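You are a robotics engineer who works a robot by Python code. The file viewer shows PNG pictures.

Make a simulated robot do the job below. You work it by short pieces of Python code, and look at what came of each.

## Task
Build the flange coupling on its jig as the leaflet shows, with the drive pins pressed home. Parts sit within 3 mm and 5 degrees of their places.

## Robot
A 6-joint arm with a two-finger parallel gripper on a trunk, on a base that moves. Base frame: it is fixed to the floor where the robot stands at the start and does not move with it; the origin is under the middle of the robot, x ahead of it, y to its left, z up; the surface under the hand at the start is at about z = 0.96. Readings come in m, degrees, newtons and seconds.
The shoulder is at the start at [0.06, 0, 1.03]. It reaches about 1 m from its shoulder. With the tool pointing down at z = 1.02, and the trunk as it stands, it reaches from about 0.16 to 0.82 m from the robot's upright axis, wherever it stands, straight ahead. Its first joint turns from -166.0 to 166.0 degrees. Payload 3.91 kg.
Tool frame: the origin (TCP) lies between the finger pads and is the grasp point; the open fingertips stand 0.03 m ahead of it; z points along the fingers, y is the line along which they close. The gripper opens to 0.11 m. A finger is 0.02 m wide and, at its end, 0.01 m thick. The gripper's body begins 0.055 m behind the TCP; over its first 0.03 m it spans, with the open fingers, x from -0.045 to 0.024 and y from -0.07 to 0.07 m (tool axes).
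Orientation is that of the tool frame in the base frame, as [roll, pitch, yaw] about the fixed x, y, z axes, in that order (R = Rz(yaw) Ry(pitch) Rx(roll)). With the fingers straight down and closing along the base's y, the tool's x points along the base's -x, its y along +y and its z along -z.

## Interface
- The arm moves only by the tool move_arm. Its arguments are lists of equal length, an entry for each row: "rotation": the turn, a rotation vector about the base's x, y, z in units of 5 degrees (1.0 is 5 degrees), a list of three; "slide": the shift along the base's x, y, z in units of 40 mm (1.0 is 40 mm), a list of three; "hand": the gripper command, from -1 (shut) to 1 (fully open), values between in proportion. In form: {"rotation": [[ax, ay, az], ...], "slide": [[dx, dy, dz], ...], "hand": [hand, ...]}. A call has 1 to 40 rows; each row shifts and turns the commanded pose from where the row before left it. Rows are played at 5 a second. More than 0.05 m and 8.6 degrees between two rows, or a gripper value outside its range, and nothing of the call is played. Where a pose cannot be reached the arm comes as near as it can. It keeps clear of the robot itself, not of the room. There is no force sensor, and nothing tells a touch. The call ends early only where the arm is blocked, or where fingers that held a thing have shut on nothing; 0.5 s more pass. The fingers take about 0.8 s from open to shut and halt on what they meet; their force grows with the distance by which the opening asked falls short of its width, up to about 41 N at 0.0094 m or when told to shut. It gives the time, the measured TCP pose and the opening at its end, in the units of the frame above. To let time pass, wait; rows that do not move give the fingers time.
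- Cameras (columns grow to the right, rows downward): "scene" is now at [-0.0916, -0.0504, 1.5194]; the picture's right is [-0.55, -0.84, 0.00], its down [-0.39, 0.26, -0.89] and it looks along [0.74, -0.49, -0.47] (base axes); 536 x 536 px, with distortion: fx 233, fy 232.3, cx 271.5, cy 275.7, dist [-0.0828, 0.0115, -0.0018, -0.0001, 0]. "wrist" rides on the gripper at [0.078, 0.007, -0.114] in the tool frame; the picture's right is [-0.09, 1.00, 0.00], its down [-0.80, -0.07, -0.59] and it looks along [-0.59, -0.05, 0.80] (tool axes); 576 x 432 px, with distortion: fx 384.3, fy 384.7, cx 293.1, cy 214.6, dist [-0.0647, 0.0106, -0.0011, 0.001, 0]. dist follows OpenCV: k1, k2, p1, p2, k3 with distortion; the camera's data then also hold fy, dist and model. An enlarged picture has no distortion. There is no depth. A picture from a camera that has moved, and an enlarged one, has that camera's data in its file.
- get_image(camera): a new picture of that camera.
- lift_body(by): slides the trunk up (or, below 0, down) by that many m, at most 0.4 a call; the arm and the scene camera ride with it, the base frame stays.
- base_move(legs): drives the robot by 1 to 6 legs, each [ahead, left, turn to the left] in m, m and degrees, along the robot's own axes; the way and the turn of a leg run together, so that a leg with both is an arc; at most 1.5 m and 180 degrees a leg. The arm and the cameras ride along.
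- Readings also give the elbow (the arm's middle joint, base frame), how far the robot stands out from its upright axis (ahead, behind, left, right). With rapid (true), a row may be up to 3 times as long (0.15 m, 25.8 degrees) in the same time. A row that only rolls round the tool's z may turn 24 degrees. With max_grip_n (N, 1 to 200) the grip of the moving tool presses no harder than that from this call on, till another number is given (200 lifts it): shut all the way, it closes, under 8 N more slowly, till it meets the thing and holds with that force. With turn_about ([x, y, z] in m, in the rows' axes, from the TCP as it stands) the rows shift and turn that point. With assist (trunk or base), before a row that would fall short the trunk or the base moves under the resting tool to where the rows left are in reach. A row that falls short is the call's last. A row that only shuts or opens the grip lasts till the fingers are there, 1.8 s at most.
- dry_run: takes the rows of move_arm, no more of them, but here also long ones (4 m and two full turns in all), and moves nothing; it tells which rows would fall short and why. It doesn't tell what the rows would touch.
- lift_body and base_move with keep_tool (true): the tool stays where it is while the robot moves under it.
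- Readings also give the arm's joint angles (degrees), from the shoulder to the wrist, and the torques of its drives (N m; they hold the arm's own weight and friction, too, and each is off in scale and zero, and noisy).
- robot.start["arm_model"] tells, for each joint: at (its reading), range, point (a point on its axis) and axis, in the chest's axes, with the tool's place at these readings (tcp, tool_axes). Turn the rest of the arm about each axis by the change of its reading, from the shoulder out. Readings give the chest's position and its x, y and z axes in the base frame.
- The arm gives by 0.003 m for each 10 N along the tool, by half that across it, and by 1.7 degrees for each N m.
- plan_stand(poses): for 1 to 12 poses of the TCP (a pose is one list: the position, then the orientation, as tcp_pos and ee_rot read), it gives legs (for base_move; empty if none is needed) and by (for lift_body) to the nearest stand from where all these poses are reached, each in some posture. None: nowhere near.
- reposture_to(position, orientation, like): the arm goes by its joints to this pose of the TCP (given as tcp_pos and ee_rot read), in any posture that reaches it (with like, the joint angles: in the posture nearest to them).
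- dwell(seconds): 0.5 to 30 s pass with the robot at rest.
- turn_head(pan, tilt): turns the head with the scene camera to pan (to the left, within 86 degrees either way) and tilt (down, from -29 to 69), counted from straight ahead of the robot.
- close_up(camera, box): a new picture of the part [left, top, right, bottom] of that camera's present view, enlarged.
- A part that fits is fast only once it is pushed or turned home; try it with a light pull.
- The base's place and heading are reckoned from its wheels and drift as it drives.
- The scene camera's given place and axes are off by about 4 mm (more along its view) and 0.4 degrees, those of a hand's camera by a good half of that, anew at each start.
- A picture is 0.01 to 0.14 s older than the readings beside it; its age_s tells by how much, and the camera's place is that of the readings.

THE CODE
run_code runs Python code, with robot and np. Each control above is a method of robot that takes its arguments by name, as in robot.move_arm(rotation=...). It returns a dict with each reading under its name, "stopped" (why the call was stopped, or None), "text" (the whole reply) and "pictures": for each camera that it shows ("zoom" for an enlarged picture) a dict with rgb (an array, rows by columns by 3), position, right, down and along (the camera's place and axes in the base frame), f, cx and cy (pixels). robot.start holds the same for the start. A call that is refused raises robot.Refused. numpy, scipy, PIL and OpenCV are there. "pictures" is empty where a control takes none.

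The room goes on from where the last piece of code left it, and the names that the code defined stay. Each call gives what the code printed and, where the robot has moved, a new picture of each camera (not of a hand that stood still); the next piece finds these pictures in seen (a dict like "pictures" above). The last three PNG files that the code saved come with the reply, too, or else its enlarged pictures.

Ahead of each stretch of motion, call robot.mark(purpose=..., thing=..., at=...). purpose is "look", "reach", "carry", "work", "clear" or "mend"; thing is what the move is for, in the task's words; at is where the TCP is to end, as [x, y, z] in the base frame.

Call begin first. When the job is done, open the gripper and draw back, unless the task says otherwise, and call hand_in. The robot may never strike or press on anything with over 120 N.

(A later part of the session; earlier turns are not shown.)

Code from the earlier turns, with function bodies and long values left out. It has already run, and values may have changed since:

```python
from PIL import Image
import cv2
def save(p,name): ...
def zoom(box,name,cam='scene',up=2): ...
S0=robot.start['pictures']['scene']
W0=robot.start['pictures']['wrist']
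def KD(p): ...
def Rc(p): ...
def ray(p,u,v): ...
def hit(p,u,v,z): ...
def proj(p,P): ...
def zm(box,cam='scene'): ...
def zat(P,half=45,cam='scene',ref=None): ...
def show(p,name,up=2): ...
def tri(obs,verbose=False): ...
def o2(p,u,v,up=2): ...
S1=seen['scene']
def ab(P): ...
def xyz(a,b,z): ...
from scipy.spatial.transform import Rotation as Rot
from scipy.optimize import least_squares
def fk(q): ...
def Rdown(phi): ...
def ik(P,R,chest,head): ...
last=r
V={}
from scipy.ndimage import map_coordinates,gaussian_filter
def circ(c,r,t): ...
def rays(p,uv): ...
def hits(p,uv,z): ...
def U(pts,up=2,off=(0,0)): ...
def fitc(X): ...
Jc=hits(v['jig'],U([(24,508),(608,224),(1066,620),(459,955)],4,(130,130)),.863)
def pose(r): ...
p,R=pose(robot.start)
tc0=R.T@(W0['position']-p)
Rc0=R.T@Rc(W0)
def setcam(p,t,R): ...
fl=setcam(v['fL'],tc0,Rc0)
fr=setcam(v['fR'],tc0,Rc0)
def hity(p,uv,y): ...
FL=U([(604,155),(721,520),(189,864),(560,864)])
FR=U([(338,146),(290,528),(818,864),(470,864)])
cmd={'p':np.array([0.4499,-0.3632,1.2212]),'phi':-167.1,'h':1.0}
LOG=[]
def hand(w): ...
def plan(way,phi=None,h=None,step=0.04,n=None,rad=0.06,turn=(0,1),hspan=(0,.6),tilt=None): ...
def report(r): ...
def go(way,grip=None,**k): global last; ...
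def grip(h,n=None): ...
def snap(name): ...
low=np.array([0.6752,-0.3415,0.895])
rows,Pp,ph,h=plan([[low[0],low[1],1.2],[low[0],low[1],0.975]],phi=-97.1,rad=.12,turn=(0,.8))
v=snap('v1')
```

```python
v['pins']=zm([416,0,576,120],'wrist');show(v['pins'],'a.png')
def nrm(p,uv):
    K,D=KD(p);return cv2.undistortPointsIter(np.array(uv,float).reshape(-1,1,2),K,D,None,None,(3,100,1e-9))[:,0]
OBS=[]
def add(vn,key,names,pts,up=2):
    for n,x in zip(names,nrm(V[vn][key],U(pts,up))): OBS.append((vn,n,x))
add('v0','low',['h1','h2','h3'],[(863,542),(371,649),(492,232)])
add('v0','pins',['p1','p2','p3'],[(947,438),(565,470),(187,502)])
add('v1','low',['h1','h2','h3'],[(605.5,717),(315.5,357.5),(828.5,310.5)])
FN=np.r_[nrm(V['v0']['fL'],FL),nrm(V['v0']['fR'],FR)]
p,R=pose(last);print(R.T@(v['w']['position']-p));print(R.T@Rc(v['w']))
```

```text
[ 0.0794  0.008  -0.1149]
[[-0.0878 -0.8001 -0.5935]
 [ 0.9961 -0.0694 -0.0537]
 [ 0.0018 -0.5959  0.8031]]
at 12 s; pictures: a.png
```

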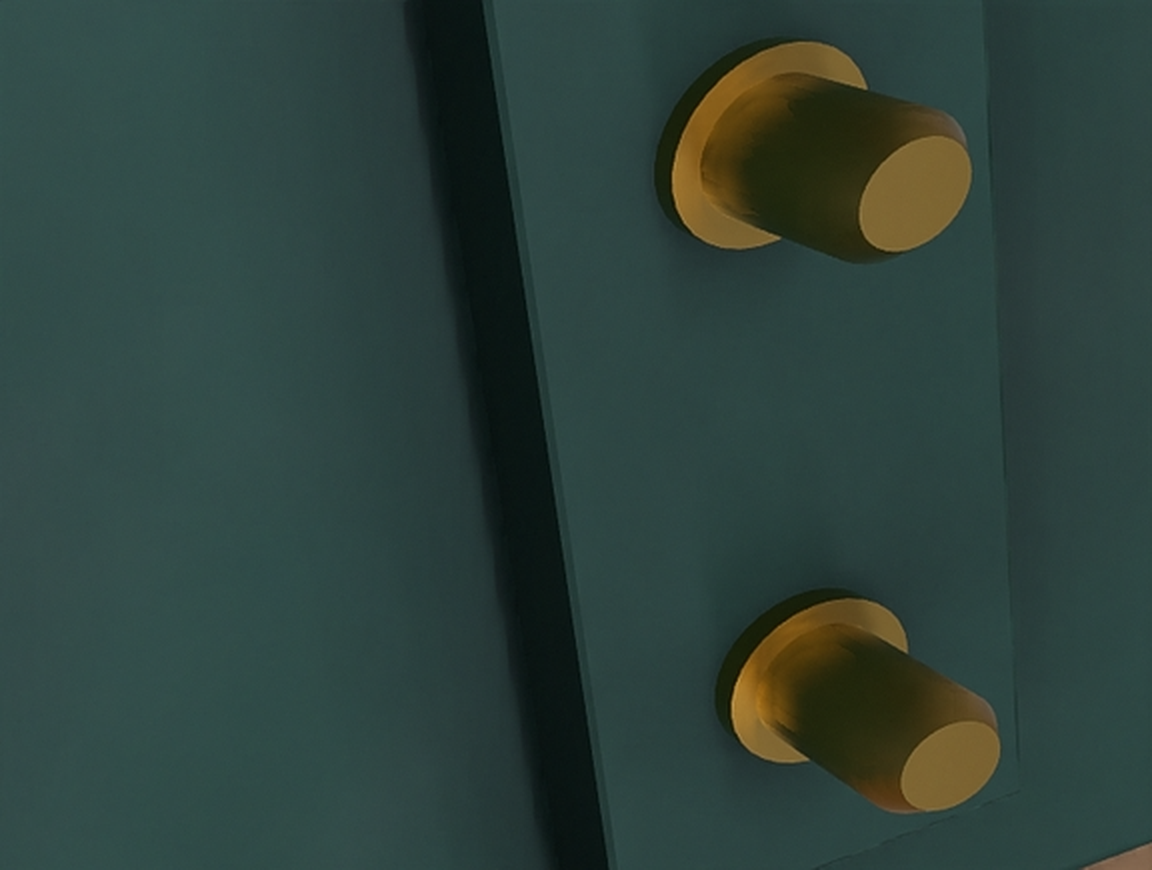

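```python
add('v1','pins',['p1','p2'],[(950.5,765.5),(915,193)])
def orth(R): u,s,vt=np.linalg.svd(R);return u@vt
tN=np.array([0.078,0.007,-0.1145])
RN=orth(sum(pose(rr)[1].T@Rc(w) for rr,w in[(robot.start,W0),(V['v0']['r'],V['v0']['w']),(V['v1']['r'],V['v1']['w'])]))
def toolpic(w):
    R=Rc(w)@RN.T;return w['position']-R@tN,R
def dev(vn):
    v=V[vn];p,R=toolpic(v['w']);print(vn,'pic-cmd mm',np.round((p-v['cmd']['p'])*1e3,2),'rot',np.round(Rot.from_matrix(R@Rdown(v['cmd']['phi']).T).as_rotvec(degrees=True),2))
for k in V: dev(k)
LEVEL=[['h1','h2','h3'],['p1','p2','p3']]
def BA(fing=True,verbose=True):
    global tC,RC,PT,TP
    vs=sorted({o[0] for o in OBS});ns=sorted({o[1] for o in OBS})
    T0={k:toolpic(V[k]['w']) for k in vs};X0=[]
    for n in ns:
        vn,_,x=[o for o in OBS if o[1]==n][-1];w=V[vn]['w'];d=Rc(w)@np.r_[x,1];X0.append(w['position']+d*(.89-w['position'][2])/d[2])
    X0=np.array(X0)
    def un(q):
        t=tN+q[:3]*1e-3;R=Rot.from_rotvec(q[3:6],degrees=True).as_matrix()@RN
        T={k:(T0[k][0]+q[6+6*i:9+6*i]*1e-3,Rot.from_rotvec(q[9+6*i:12+6*i],degrees=True).as_matrix()@T0[k][1]) for i,k in enumerate(vs)}
        return t,R,T,dict(zip(ns,X0+q[6+6*len(vs):].reshape(-1,3)*1e-3))
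    def f(q):
        t,R,T,X=un(q);e=[q[:3]/2.5,q[3:6]/.25,(q[6:6+6*len(vs)].reshape(-1,6)/[.3,.3,.3,.04,.04,.04]).ravel()]
        for vn,n,x in OBS:
            c=R.T@(T[vn][1].T@(X[n]-T[vn][0])-t);e.append((c[:2]/c[2]-x)/4e-4)
        for g in LEVEL:
            z=np.array([X[n][2] for n in g]);e.append((z-z.mean())/1e-4)
        if fing:
            d=np.c_[FN,np.ones(8)]@R.T;Q=t+d*((.03-t[2])/d[:,2])[:,None];Q=Q[[0,1,4,5]]
            e.append(Q.mean(0)[:2]/3e-4);e.append([(Q[2:,1].mean()-Q[:2,1].mean()-.11)/6e-4])
        return np.concatenate(e)
    s=least_squares(f,np.zeros(6+6*len(vs)+3*len(ns)));tC,RC,TP,PT=un(s.x)
    if verbose:
        print('cost',round(2*s.cost,1),'mount',s.x[:6],'sd',np.sqrt(np.diag(np.linalg.inv(s.jac.T@s.jac)))[:6])
        for n in ns: print(' ',n,PT[n])
BA(False);BA()
H=np.array([PT[k] for k in('h1','h2','h3')]);c=H.mean(0);print(c,np.linalg.norm(H-c,axis=1)*1e3,np.degrees(np.arctan2((H-c)[:,1],(H-c)[:,0])),np.linalg.norm(PT['p1']-PT['p2']))
def cal(p):
    t,R=toolpic(p);return setcam(p,t+R@tC,R@RC)
def intool(p): return setcam(p,tC,RC)
def overlay(p,curves,name,up=2,col=(255,255,0)):
    im=np.array(Image.fromarray(p['rgb']).resize((p['rgb'].shape[1]*up,p['rgb'].shape[0]*up),Image.LANCZOS))
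    for cc in curves:
        for u,w in (proj(p,cc)+.5)*up-.5:
            if abs(u)<5000 and abs(w)<5000: cv2.circle(im,(int(round(u*16)),int(round(w*16))),16,col,-1,cv2.LINE_AA,4)
    Image.fromarray(im).save(name)
TT=np.arange(0,360,6);Z=np.array([0,0,1.])
overlay(cal(V['v0']['low']),[circ(c-Z*.001,.05,TT),circ(c-Z*.013,.05,TT),circ(c-Z*.014,.0105,TT)],'a.png')
```

```text
v0 pic-cmd mm [-0.16 -0.86  0.67] rot [0.02 0.17 0.01]
v1 pic-cmd mm [ 0.06 -1.05  0.91] rot [-0.26 -0.18 -0.24]
cost 1.4 mount [ 1.7954  0.4039  0.0121 -0.102   0.1002 -0.0589] sd [1.6594 1.3954 2.5    0.1854 0.1506 0.2327]
  h1 [ 0.6785 -0.3052  0.896 ]
  h2 [ 0.7021 -0.3609  0.896 ]
  h3 [ 0.642  -0.3535  0.896 ]
  p1 [ 0.5366 -0.3202  0.8937]
  p2 [ 0.5466 -0.3639  0.8937]
  p3 [ 0.5567 -0.4078  0.8937]
cost 2.1 mount [ 2.1432 -0.7054 -0.1909 -0.1415  0.0306 -0.1577] sd [0.5919 0.5299 0.7032 0.1624 0.0992 0.1871]
  h1 [ 0.6793 -0.3052  0.8959]
  h2 [ 0.703  -0.361   0.8959]
  h3 [ 0.6428 -0.3537  0.8959]
  p1 [ 0.5371 -0.3205  0.8936]
  p2 [ 0.5472 -0.3643  0.8936]
  p3 [ 0.5574 -0.4082  0.8936]
[ 0.675  -0.34    0.8959] [35.0114 34.9737 35.0025] [  83.0512  -36.93   -156.886 ] 0.04499873051298446
at 12 s; pictures: a.png
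```

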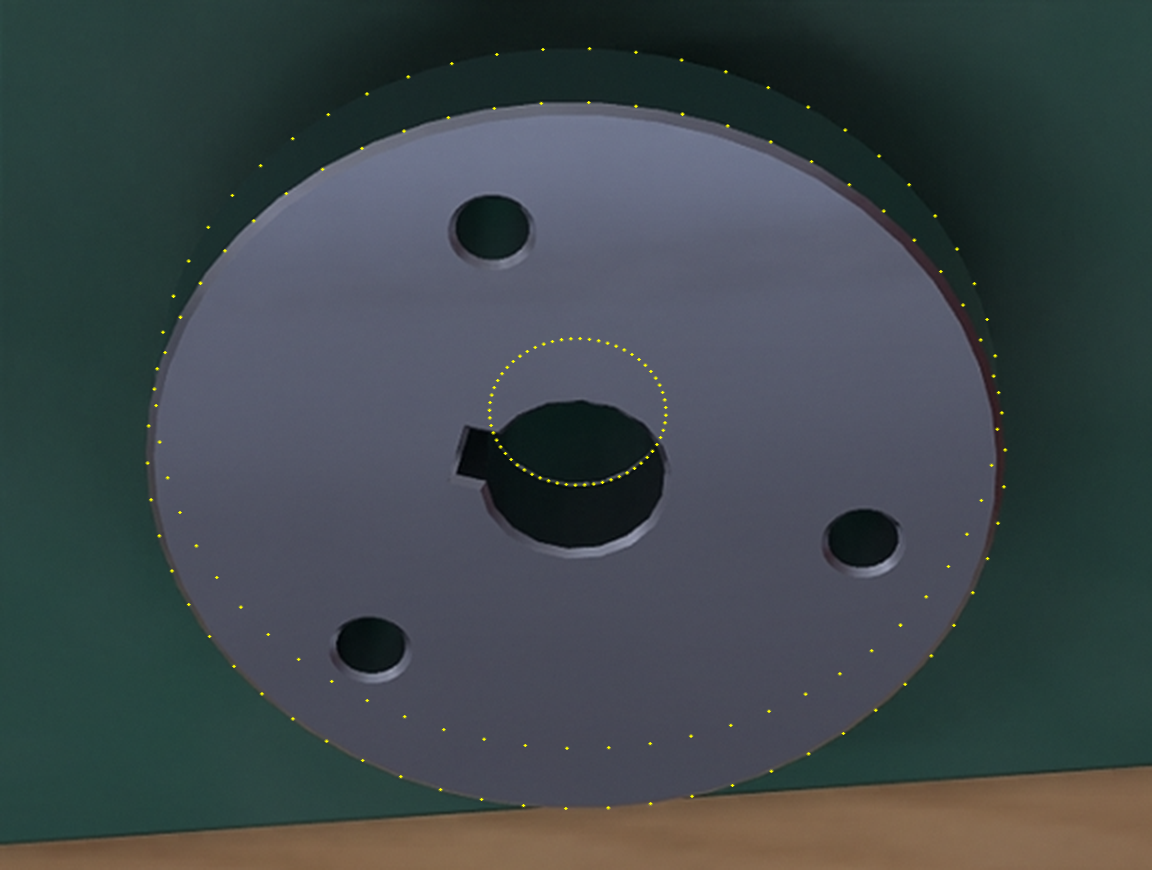

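```python
cmd['p']=cmd['p']+[0,-.001,.0008]
for k in V: V[k]['cmd']['p']=V[k]['cmd']['p']+[0,-.001,.0008]
low=c.copy()
go([[low[0],low[1],0.908]],phi=-96.9,step=.02)
grip(-1)
v=snap('v2');dev('v2');v['low']=zm([130,30,470,285],'wrist');show(v['low'],'a.png')
```

```text
t 13.5 tcp [0.6762, -0.3397, 0.9088] d mm [1.2 0.3 0.8] [-180.0, -0.3, -96.8] w 0.11 stop None
   q [-7.5, 67.1, 0.0, 52.5, -0.3, 60.3, -62.5] tq [0.26, -32.99, 0.02, -7.67, -0.93, -0.07, -0.01] trunk 0.003
t 14.8 tcp [0.6755, -0.3411, 0.9083] d mm [ 0.5 -1.1  0.3] [-179.9, -0.1, -96.8] w 0.099 stop None
   q [-7.5, 67.1, 0.0, 52.5, -0.2, 60.3, -62.7] tq [-1.99, -33.31, -0.65, -7.42, -0.6, 0.07, 0.02] trunk 0.003
v2 pic-cmd mm [-0.02 -2.34  0.27] rot [-0.17  0.03  0.04]
at 15 s; pictures: scene, wrist, a.png
```

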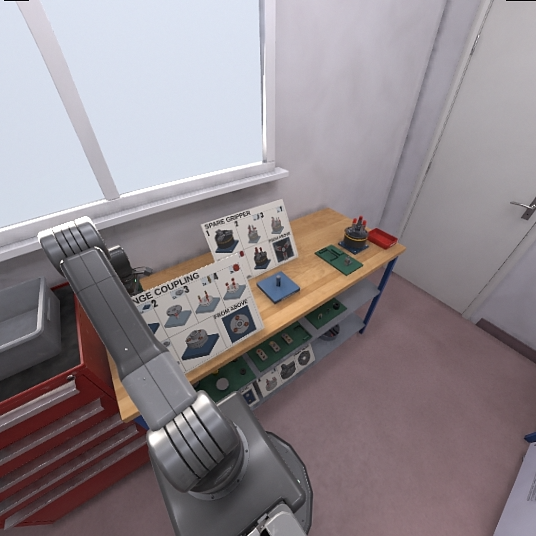

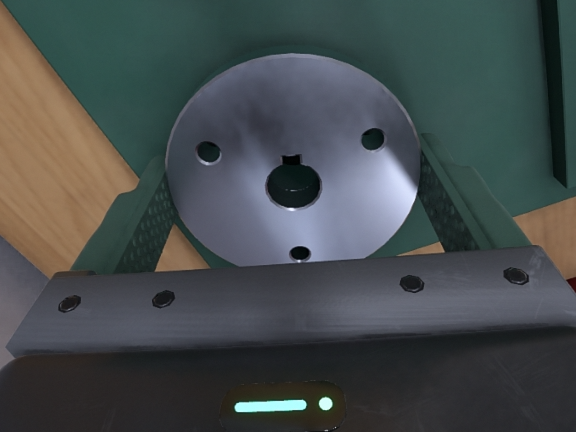

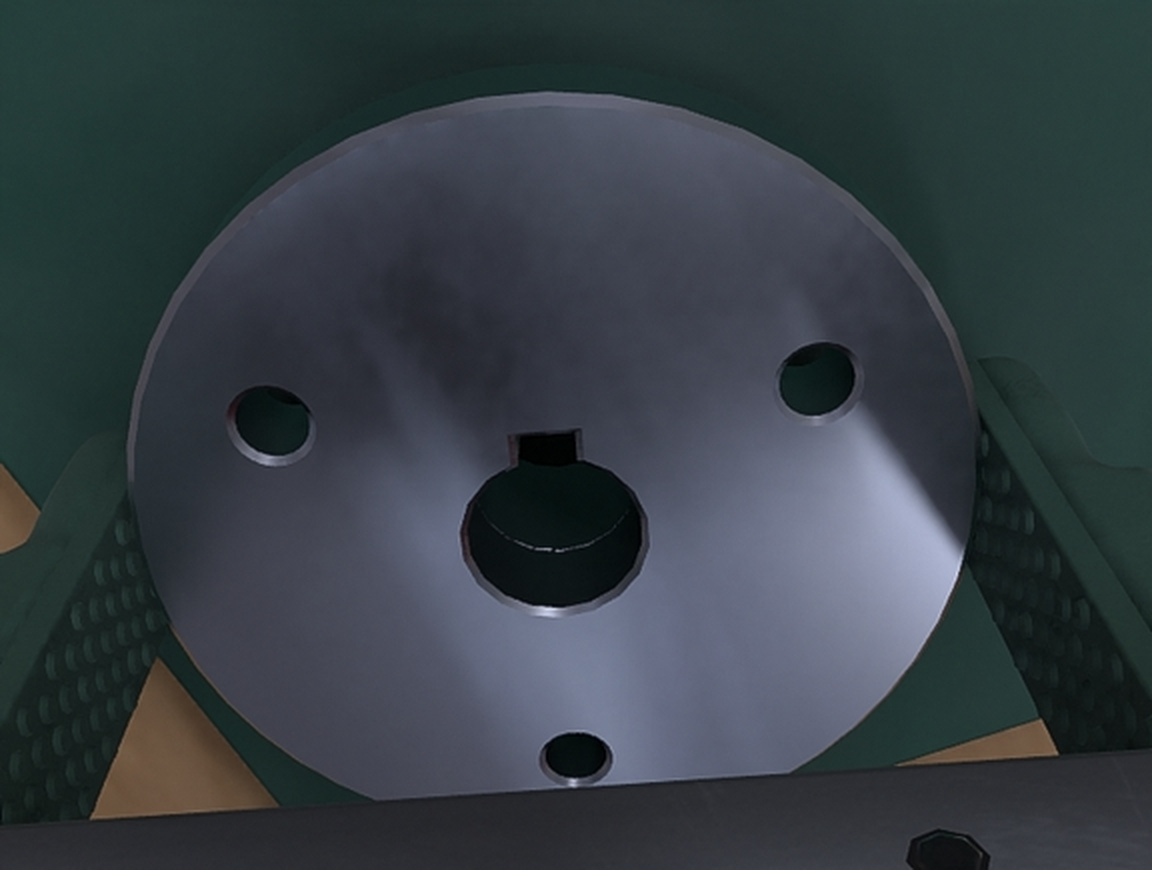

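```python
HM=circ([0,0,0],.035,[180,60,-60])  # flange frame: x toward keyway, z up
def flange_pose(p,pts,c0,R0,model=HM,free=True):
    uv=U(pts)
    def un(q): return np.array(c0)+q[:3]*1e-3,R0@Rot.from_rotvec(q[3:],degrees=True).as_matrix()
    def f(q):
        c,R=un(q);return np.r_[(proj(p,c+model@R.T)-uv).ravel(),q[3:5]*(0 if free else 1e3)]
    s=least_squares(f,np.zeros(6));c,R=un(s.x);print('centre mm',np.round(c*1e3,2),'rot',np.round(s.x[3:],2),'res',np.round(np.abs(s.fun).max(),2));return c,R
RF=np.diag([1.,-1,-1])
pp=[(576,758.5),(270.5,425.5),(819.5,383.5)]
flange_pose(intool(v['low']),pp,[0,0,.012],RF);flange_pose(cal(v['low']),pp,low,Rot.from_euler('z',-96.9,degrees=True).as_matrix())
vj=V['v0']['jig']
o,d=ray(vj,*U([(541,351)],4,(130,130))[0]);jc=Jc.mean(0);s=((jc-o)[:2]@d[:2])/(d[:2]@d[:2]);print('shaft top',o+s*d,ab(o+s*d))
```

```text
centre mm [-0.1   0.01 12.27] rot [ 0.19  0.01 -0.2 ] res 0.0
centre mm [ 674.99 -342.25  896.  ] rot [ 0.18 -0.15 -0.16] res 0.0
shaft top [ 0.5536 -0.9117  0.9166] [0.1723 0.7138 0.9166]
at 15 s; pictures: none, as the robot has not moved
```

```python
def ortho(p,c,z,half=.06,res=1e-4,phi=13.):
    n=int(2*half/res);g=(np.arange(n)-n/2+.5)*res
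    a=np.array([np.cos(np.radians(phi)),np.sin(np.radians(phi)),0]);b=np.array([a[1],-a[0],0])
    Pw=np.array([c[0],c[1],z])+(-g)[:,None,None]*a+g[None,:,None]*b
    X=(Pw-p['position'])@Rc(p);x=X[...,0]/X[...,2];y=X[...,1]/X[...,2];K,D=KD(p);r2=x*x+y*y;k=1+D[0]*r2+D[1]*r2*r2
    xd=x*k+2*D[2]*x*y+D[3]*(r2+2*x*x);yd=y*k+D[2]*(r2+2*y*y)+2*D[3]*x*y
    return cv2.remap(p['rgb'],(xd*K[0,0]+K[0,2]).astype('f4'),(yd*K[1,1]+K[1,2]).astype('f4'),cv2.INTER_CUBIC)
ims=[ortho(cal(V[k]['w']),[.64,-.31],.856,.125,2.5e-4) for k in('v1','v2')]
e=[np.clip(np.linalg.norm(np.gradient(gaussian_filter(np.log(i.astype(float)[...,0]+10),1.5)),axis=0)*3000,0,255).astype('u1') for i in ims]
show(np.dstack([e[0],e[1],e[1]]),'a.png',1)
print([V[k]['s']['position'] for k in V],[V[k]['s']['along'] for k in V])
```

```text
[array([-0.1186, -0.5953,  1.5898]), array([-0.1167, -0.5949,  1.5899]), array([-0.1165, -0.595 ,  1.5899])] [array([ 0.6833, -0.2903, -0.67  ]), array([ 0.6825, -0.2904, -0.6707]), array([ 0.6824, -0.2904, -0.6708])]
at 15 s; pictures: a.png
```

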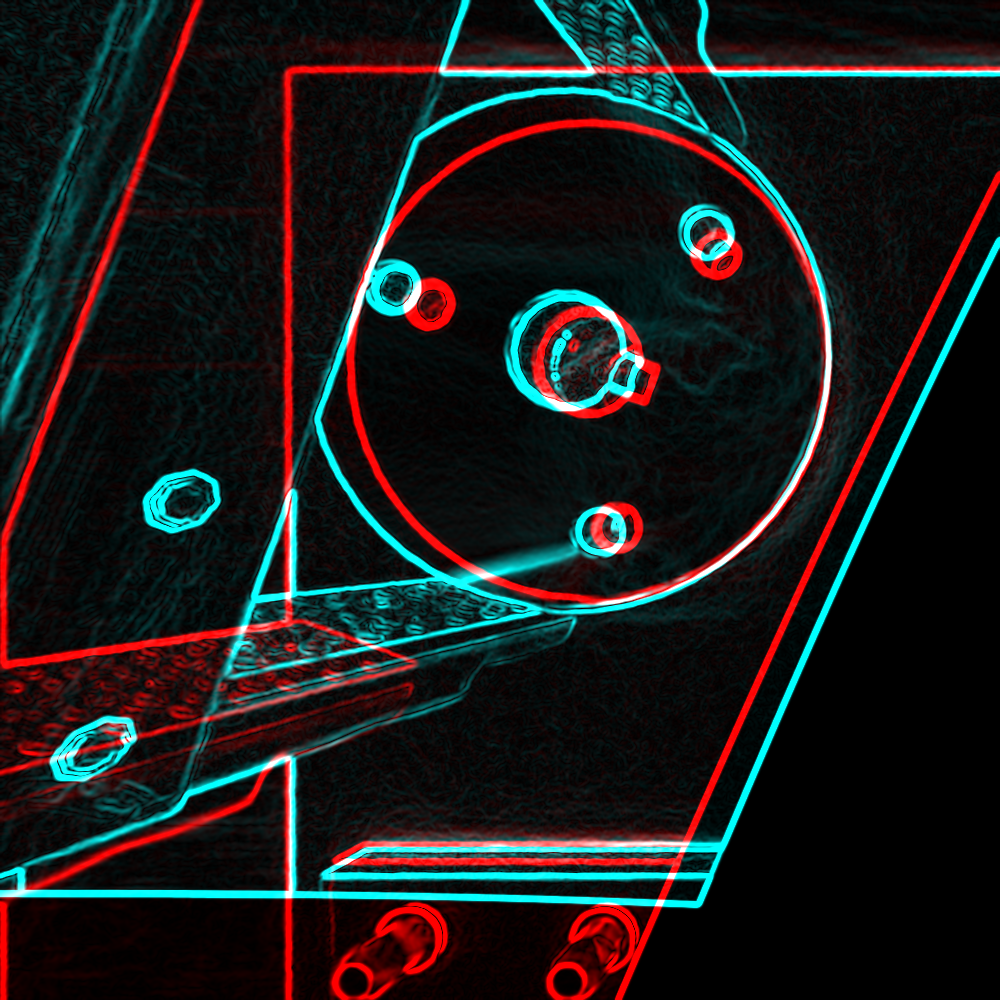

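```python
robot.mark(purpose='carry',thing='lower flange',at=[0.5535,-0.912,0.918])
way=[[low[0],low[1],1.10],xyz(.32,.43,1.19),xyz(.17,.615,1.19)]
rows,Pp,ph,h=plan(way,phi=-167,rad=.12,turn=(.15,1));print(len(Pp),[np.round(ab(p),3).tolist() for p in Pp[::2]])
go(way,phi=-167,rad=.12,turn=(.15,1))
v=snap('v3');dev('v3');v['low']=zm([130,30,470,285],'wrist');show(v['low'],'a.png')
v['shaft']=zat([.5535,-.912,.9],48,'wrist');show(v['shaft'],'b.png')
show(zm([110,110,310,310]),'c.png')
```

```text
23 [[0.417, 0.183, 0.908], [0.417, 0.183, 0.926], [0.417, 0.183, 0.978], [0.414, 0.192, 1.054], [0.396, 0.237, 1.112], [0.37, 0.303, 1.144], [0.342, 0.371, 1.167], [0.306, 0.437, 1.182], [0.262, 0.5, 1.189], [0.214, 0.561, 1.19], [0.181, 0.601, 1.19], [0.17, 0.615, 1.19]]
t 20.2 tcp [0.5298, -0.8171, 1.1889] d mm [ 0.3 -1.2 -1.1] [179.7, -0.1, -167.2] w 0.099 stop None
   q [37.8, 38.9, 0.0, 58.1, 0.2, 83.1, -37.7] tq [-1.1, -27.88, -0.25, -10.26, -1.27, -0.07, 0.06] trunk 0.003
v3 pic-cmd mm [ 0.14 -0.25 -1.44] rot [ 0.22  0.21 -0.3 ]
at 20 s; pictures: scene, wrist, a.png, b.png, c.png
```

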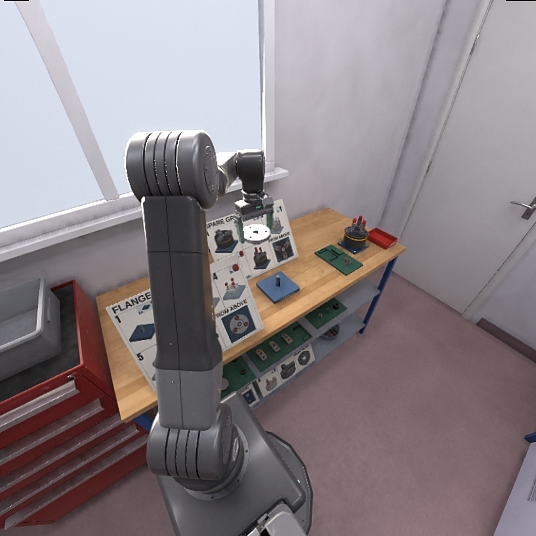

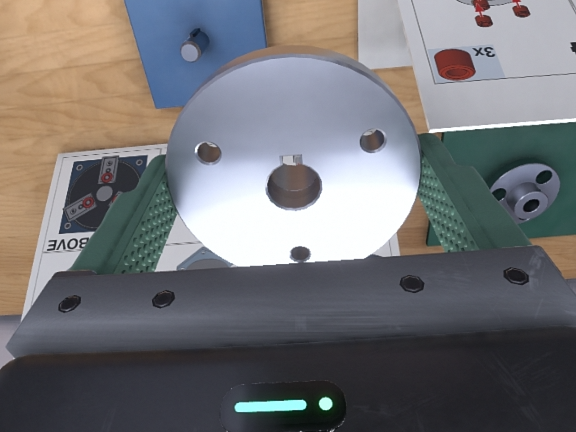

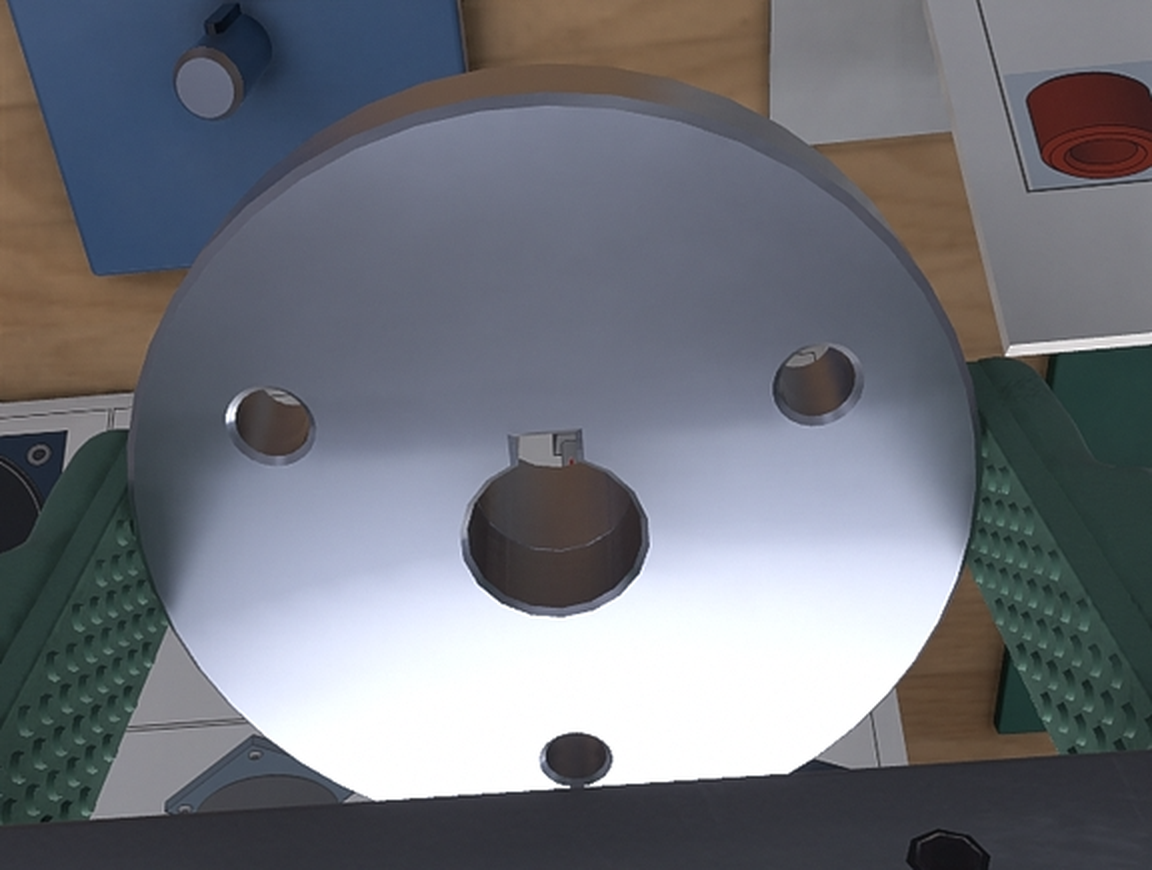

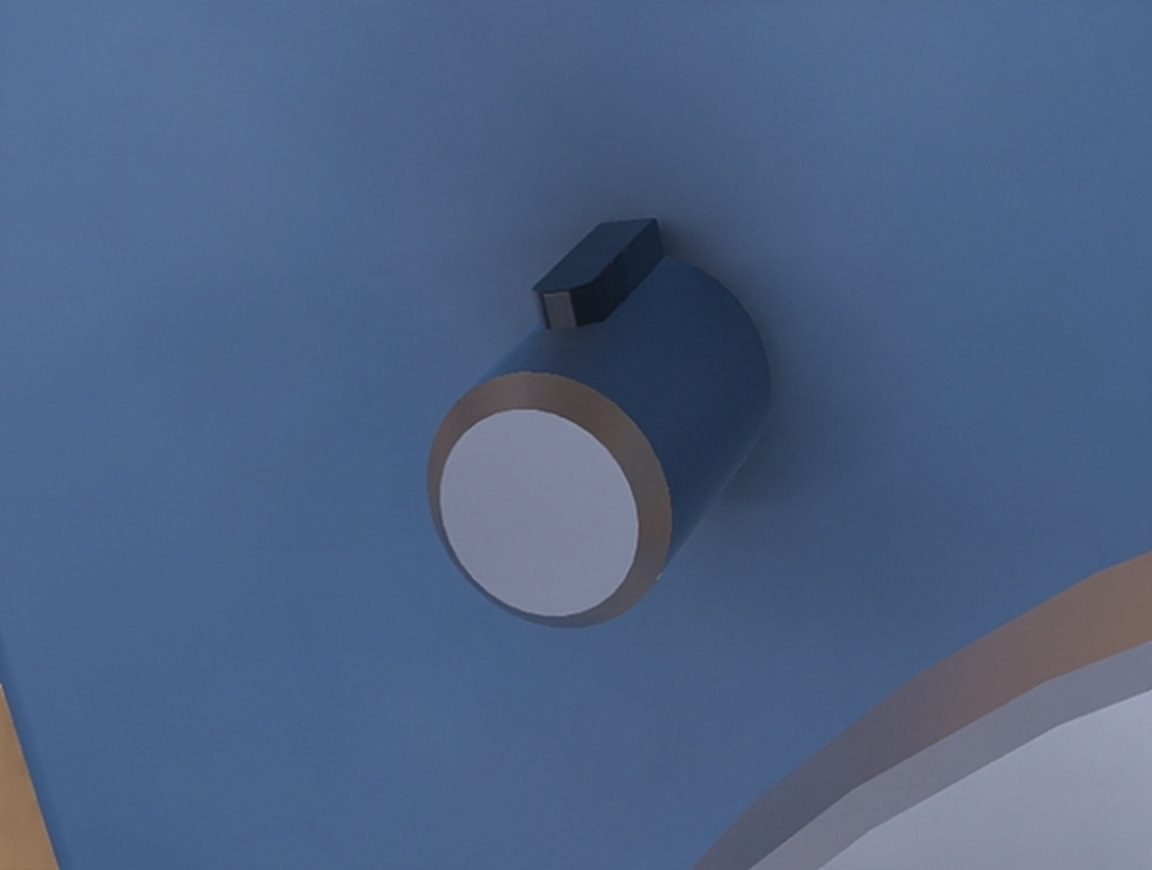

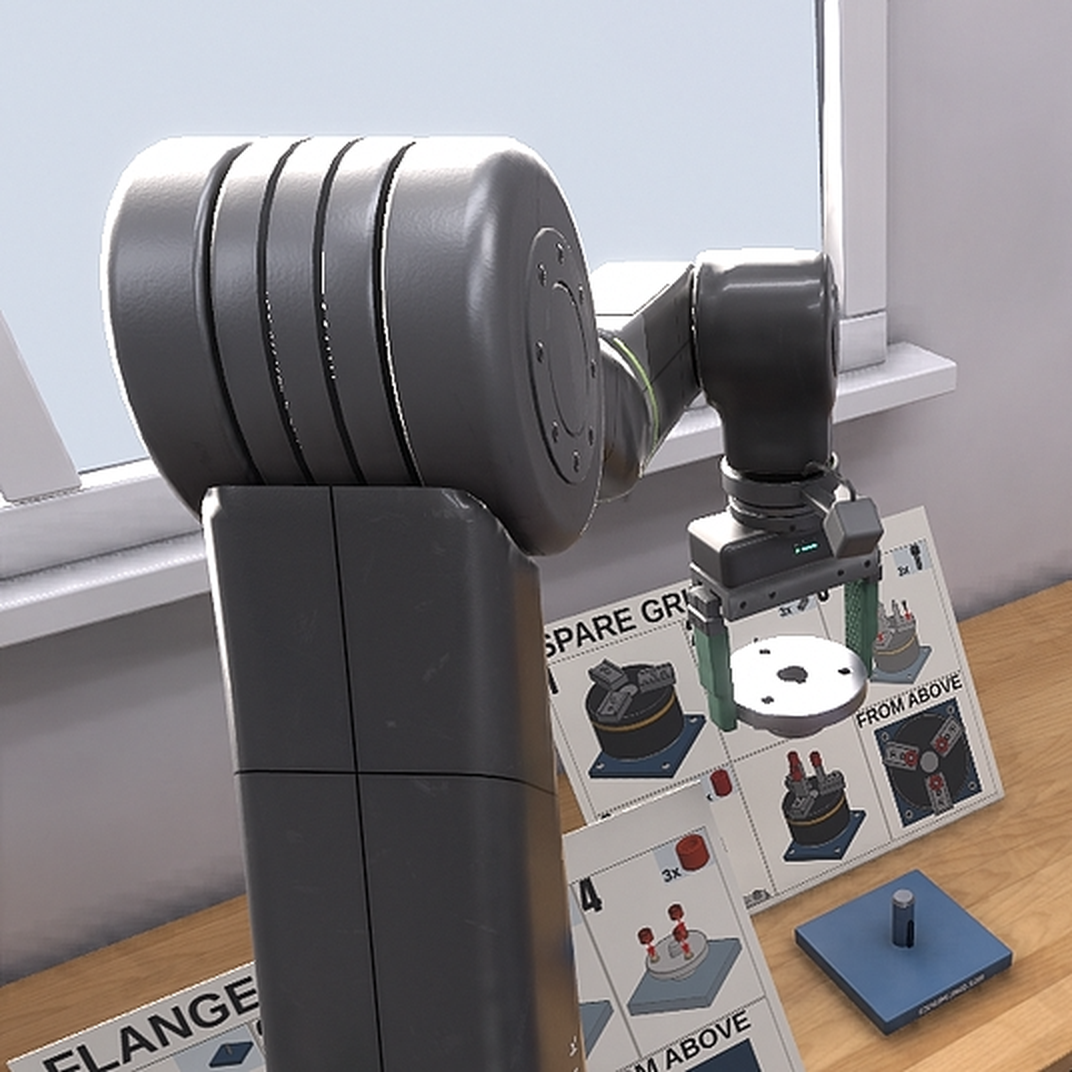

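```python
def edge_pts(p,a,b,n=30,w=6,ch=None,sign=0):
    im=p['rgb'].astype(float);a,b=np.array(a,float),np.array(b,float);t=(b-a)/np.linalg.norm(b-a);nn=np.array([-t[1],t[0]]);s=np.arange(-w,w+.01,.1);out=[]
    for c in np.linspace(a,b,n):
        pr=np.stack([np.mean([map_coordinates(im[...,k],((c+j*t)[None]+s[:,None]*nn).T[::-1],order=1,mode='nearest') for j in(-2,-1,0,1,2)],0) for k in range(3)],1)
        g=np.linalg.norm(gaussian_filter(pr,(7,0),order=(1,0)),axis=1);out.append(c+nn*s[np.argmax(g)])
    return np.array(out)
v['plate']=zm([110,0,290,135],'wrist');show(v['plate'],'a.png')
v['sfl']=zm([225,210,314,299]);show(v['sfl']['rgb'][30:246,80:296],'b.png',5)
v['sj']=zm([234,240,323,329]);show(v['sj']['rgb'][130:400,130:400],'c.png',4)
v['up']=zm([466,156,566,231],'wrist')
for z in(.91,.915,.92):
    print(z,fitc(hits(cal(v['shaft']),U([(440,498),(526,409),(638,526),(553,616),(466,437),(603,442),(614,591),(475,583)]),z)),fitc(hits(cal(v['shaft']),U([(428,478),(527,372),(671,515),(572,628),(628,417),(459,403)]),z-.004)))
```

```text
0.91 (array([ 0.5552, -0.9136,  0.0083]), np.float64(0.00013941540703701875)) (array([ 0.5552, -0.9136,  0.0102]), np.float64(5.0417674157782234e-05))
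0.915 (array([ 0.5538, -0.9126,  0.0082]), np.float64(0.00013759805750398487)) (array([ 0.5538, -0.9125,  0.0101]), np.float64(4.9779441932774046e-05))
0.92 (array([ 0.5525, -0.9115,  0.0081]), np.float64(0.0001357811677541723)) (array([ 0.5525, -0.9114,  0.01  ]), np.float64(4.91412885474706e-05))
at 20 s; pictures: a.png, b.png, c.png
```

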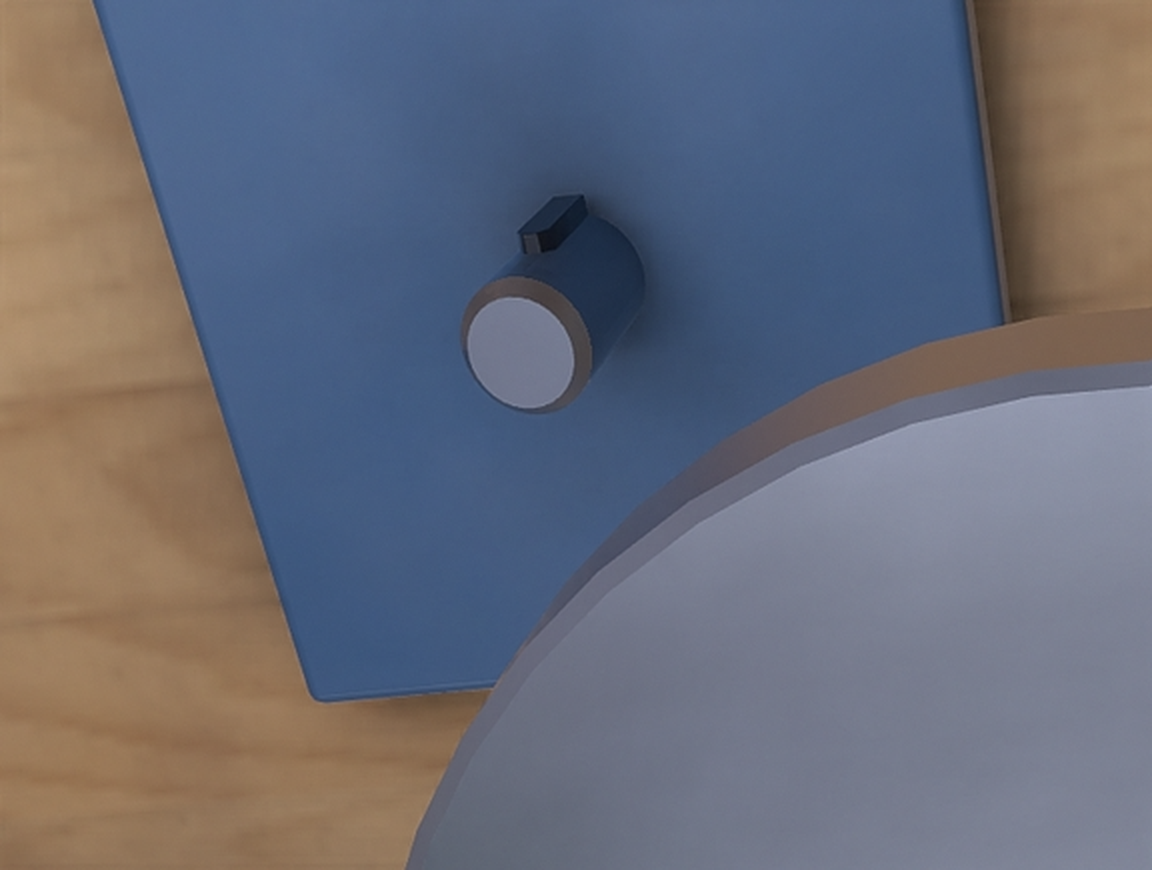

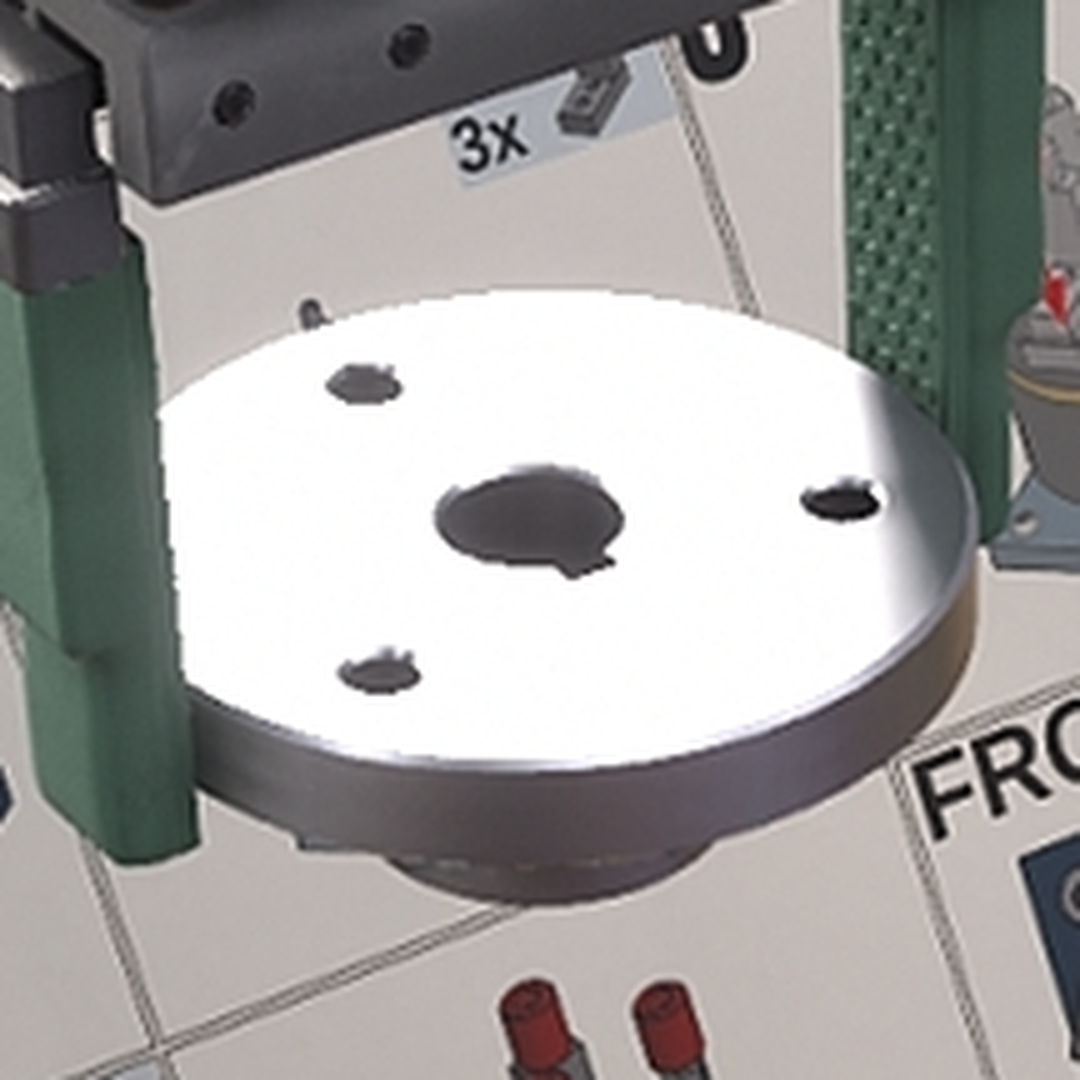

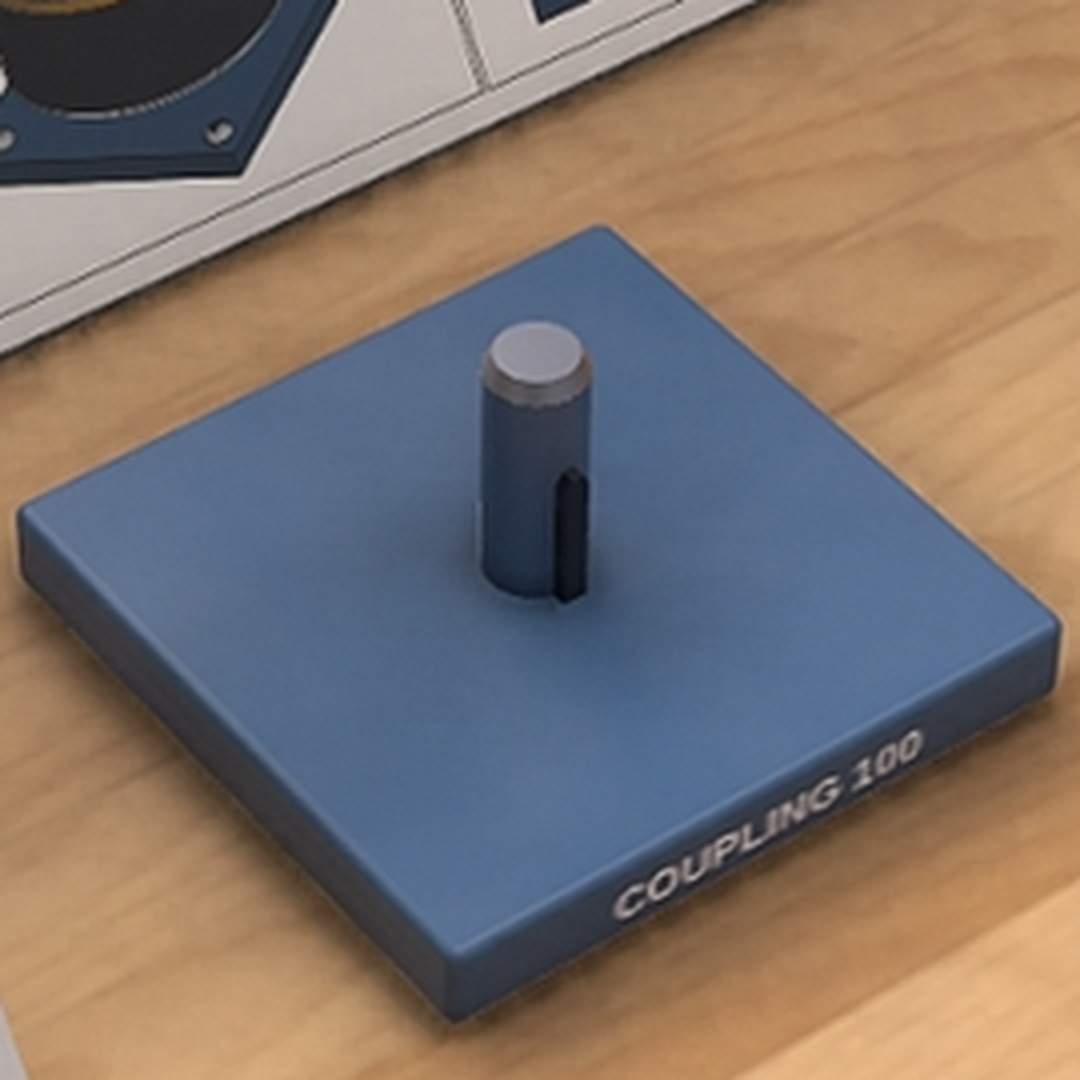

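```python
pl=cal(v['plate'])
eL=edge_pts(pl,*U([(100,20),(303,670)]),w=3); eR=edge_pts(pl,*U([(965,15),(1001,305)]),w=2)
for z in(.86,.865,.87):
    Lp=hits(pl,eL,z);Rp=hits(pl,eR,z);d=np.linalg.svd(Lp-Lp.mean(0))[2][0];d*=np.sign(d[0]);nn=np.array([-d[1],d[0],0]);print(z,np.degrees(np.arctan2(d[1],d[0])),(Rp.mean(0)-Lp.mean(0))@nn,'mid',(Rp.mean(0)+Lp.mean(0))@nn/2,np.array([.5525,-.9115,0])@nn)
fc,fR=flange_pose(cal(v['low']),[(576,759),(269.5,426),(818.5,384)],cmd['p']-Z*.012,Rot.from_euler('z',-167,degrees=True).as_matrix())
print('scene pred',(proj(v['sfl'],fc+HM@fR.T)-[80,30]+.5)*5-.5,'seen',[(364,382),(841,500),(380,671)])
o,d=ray(v['sfl'],*U([(530,515)],5,(80,30))[0]);print('miss',(fc-o)-d*((fc-o)@d))
print(tri([(v['sj'],*U([(537,352)],4,(130,130))[0]),(cal(v['shaft']),*U([(539,512)])[0])],True))
for hgt in(.04,.044):
    for rr in(.02,.022): print(hgt,rr,((proj(v['sfl'],circ(fc-Z*hgt,rr,TT))-[80,30]+.5)*5-.5)[:,1].max())
```

```text
0.86 12.947619027090667 0.1421268103764418 mid -1.0134331986147063 -1.0121186419856898
0.865 12.947619027090688 0.14052445510153122 mid -1.0122438357143173 -1.01211864198569
0.87 12.947619027090692 0.1389220998266202 mid -1.0110544728139286 -1.0121186419856902
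centre mm [ 529.7  -816.15 1176.37] rot [-0.4  -0.13 -0.33] res 0.0
scene pred [[383.3895 366.6458]
 [857.4148 480.9775]
 [401.2861 648.2109]] seen [(364, 382), (841, 500), (380, 671)]
miss [ 0.0003 -0.0023  0.0017]
  miss mm [np.float64(0.24), np.float64(0.24)]
[ 0.5533 -0.912   0.9166]
0.04 0.02 892.7056772349038
0.04 0.022 902.7039477008941
0.044 0.02 921.7100573803193
0.044 0.022 931.7286568188946
at 20 s; pictures: none, as the robot has not moved
```

```python
J=np.array([0.5524,-0.9114,0.0])
go([J+Z*1.11,J+Z*0.980],phi=-166.9,rad=.06,step=.035)
v=snap('v4');dev('v4');v['sj']=zm([234,230,323,319]);show(v['sj']['rgb'][150:420,130:400],'c.png',4)
v['pL']=zm([130,0,270,105],'wrist');v['pR']=zm([320,0,460,105],'wrist')
def square(c,z,h=.07,phi=12.95):
    cs=circ([c[0],c[1],z],h*2**.5,phi+45+90*np.arange(5));return np.concatenate([np.linspace(cs[i],cs[i+1],60) for i in range(4)])
overlay(cal(v['pL']),[square(J,.866)],'a.png');overlay(cal(v['pR']),[square(J,.866)],'b.png')
```

```text
t 22.4 tcp [0.5508, -0.9114, 0.9794] d mm [-1.6  0.  -0.6] [179.7, -0.1, -167.2] w 0.099 stop None
   q [44.5, 59.9, 0.0, 54.5, 0.1, 65.6, -44.4] tq [-0.37, -33.69, 0.1, -9.51, -1.1, 0.2, -0.12] trunk 0.003
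v4 pic-cmd mm [0.61 0.74 0.26] rot [ 0.26  0.21 -0.41]
at 22 s; pictures: scene, wrist, c.png, a.png, b.png
```

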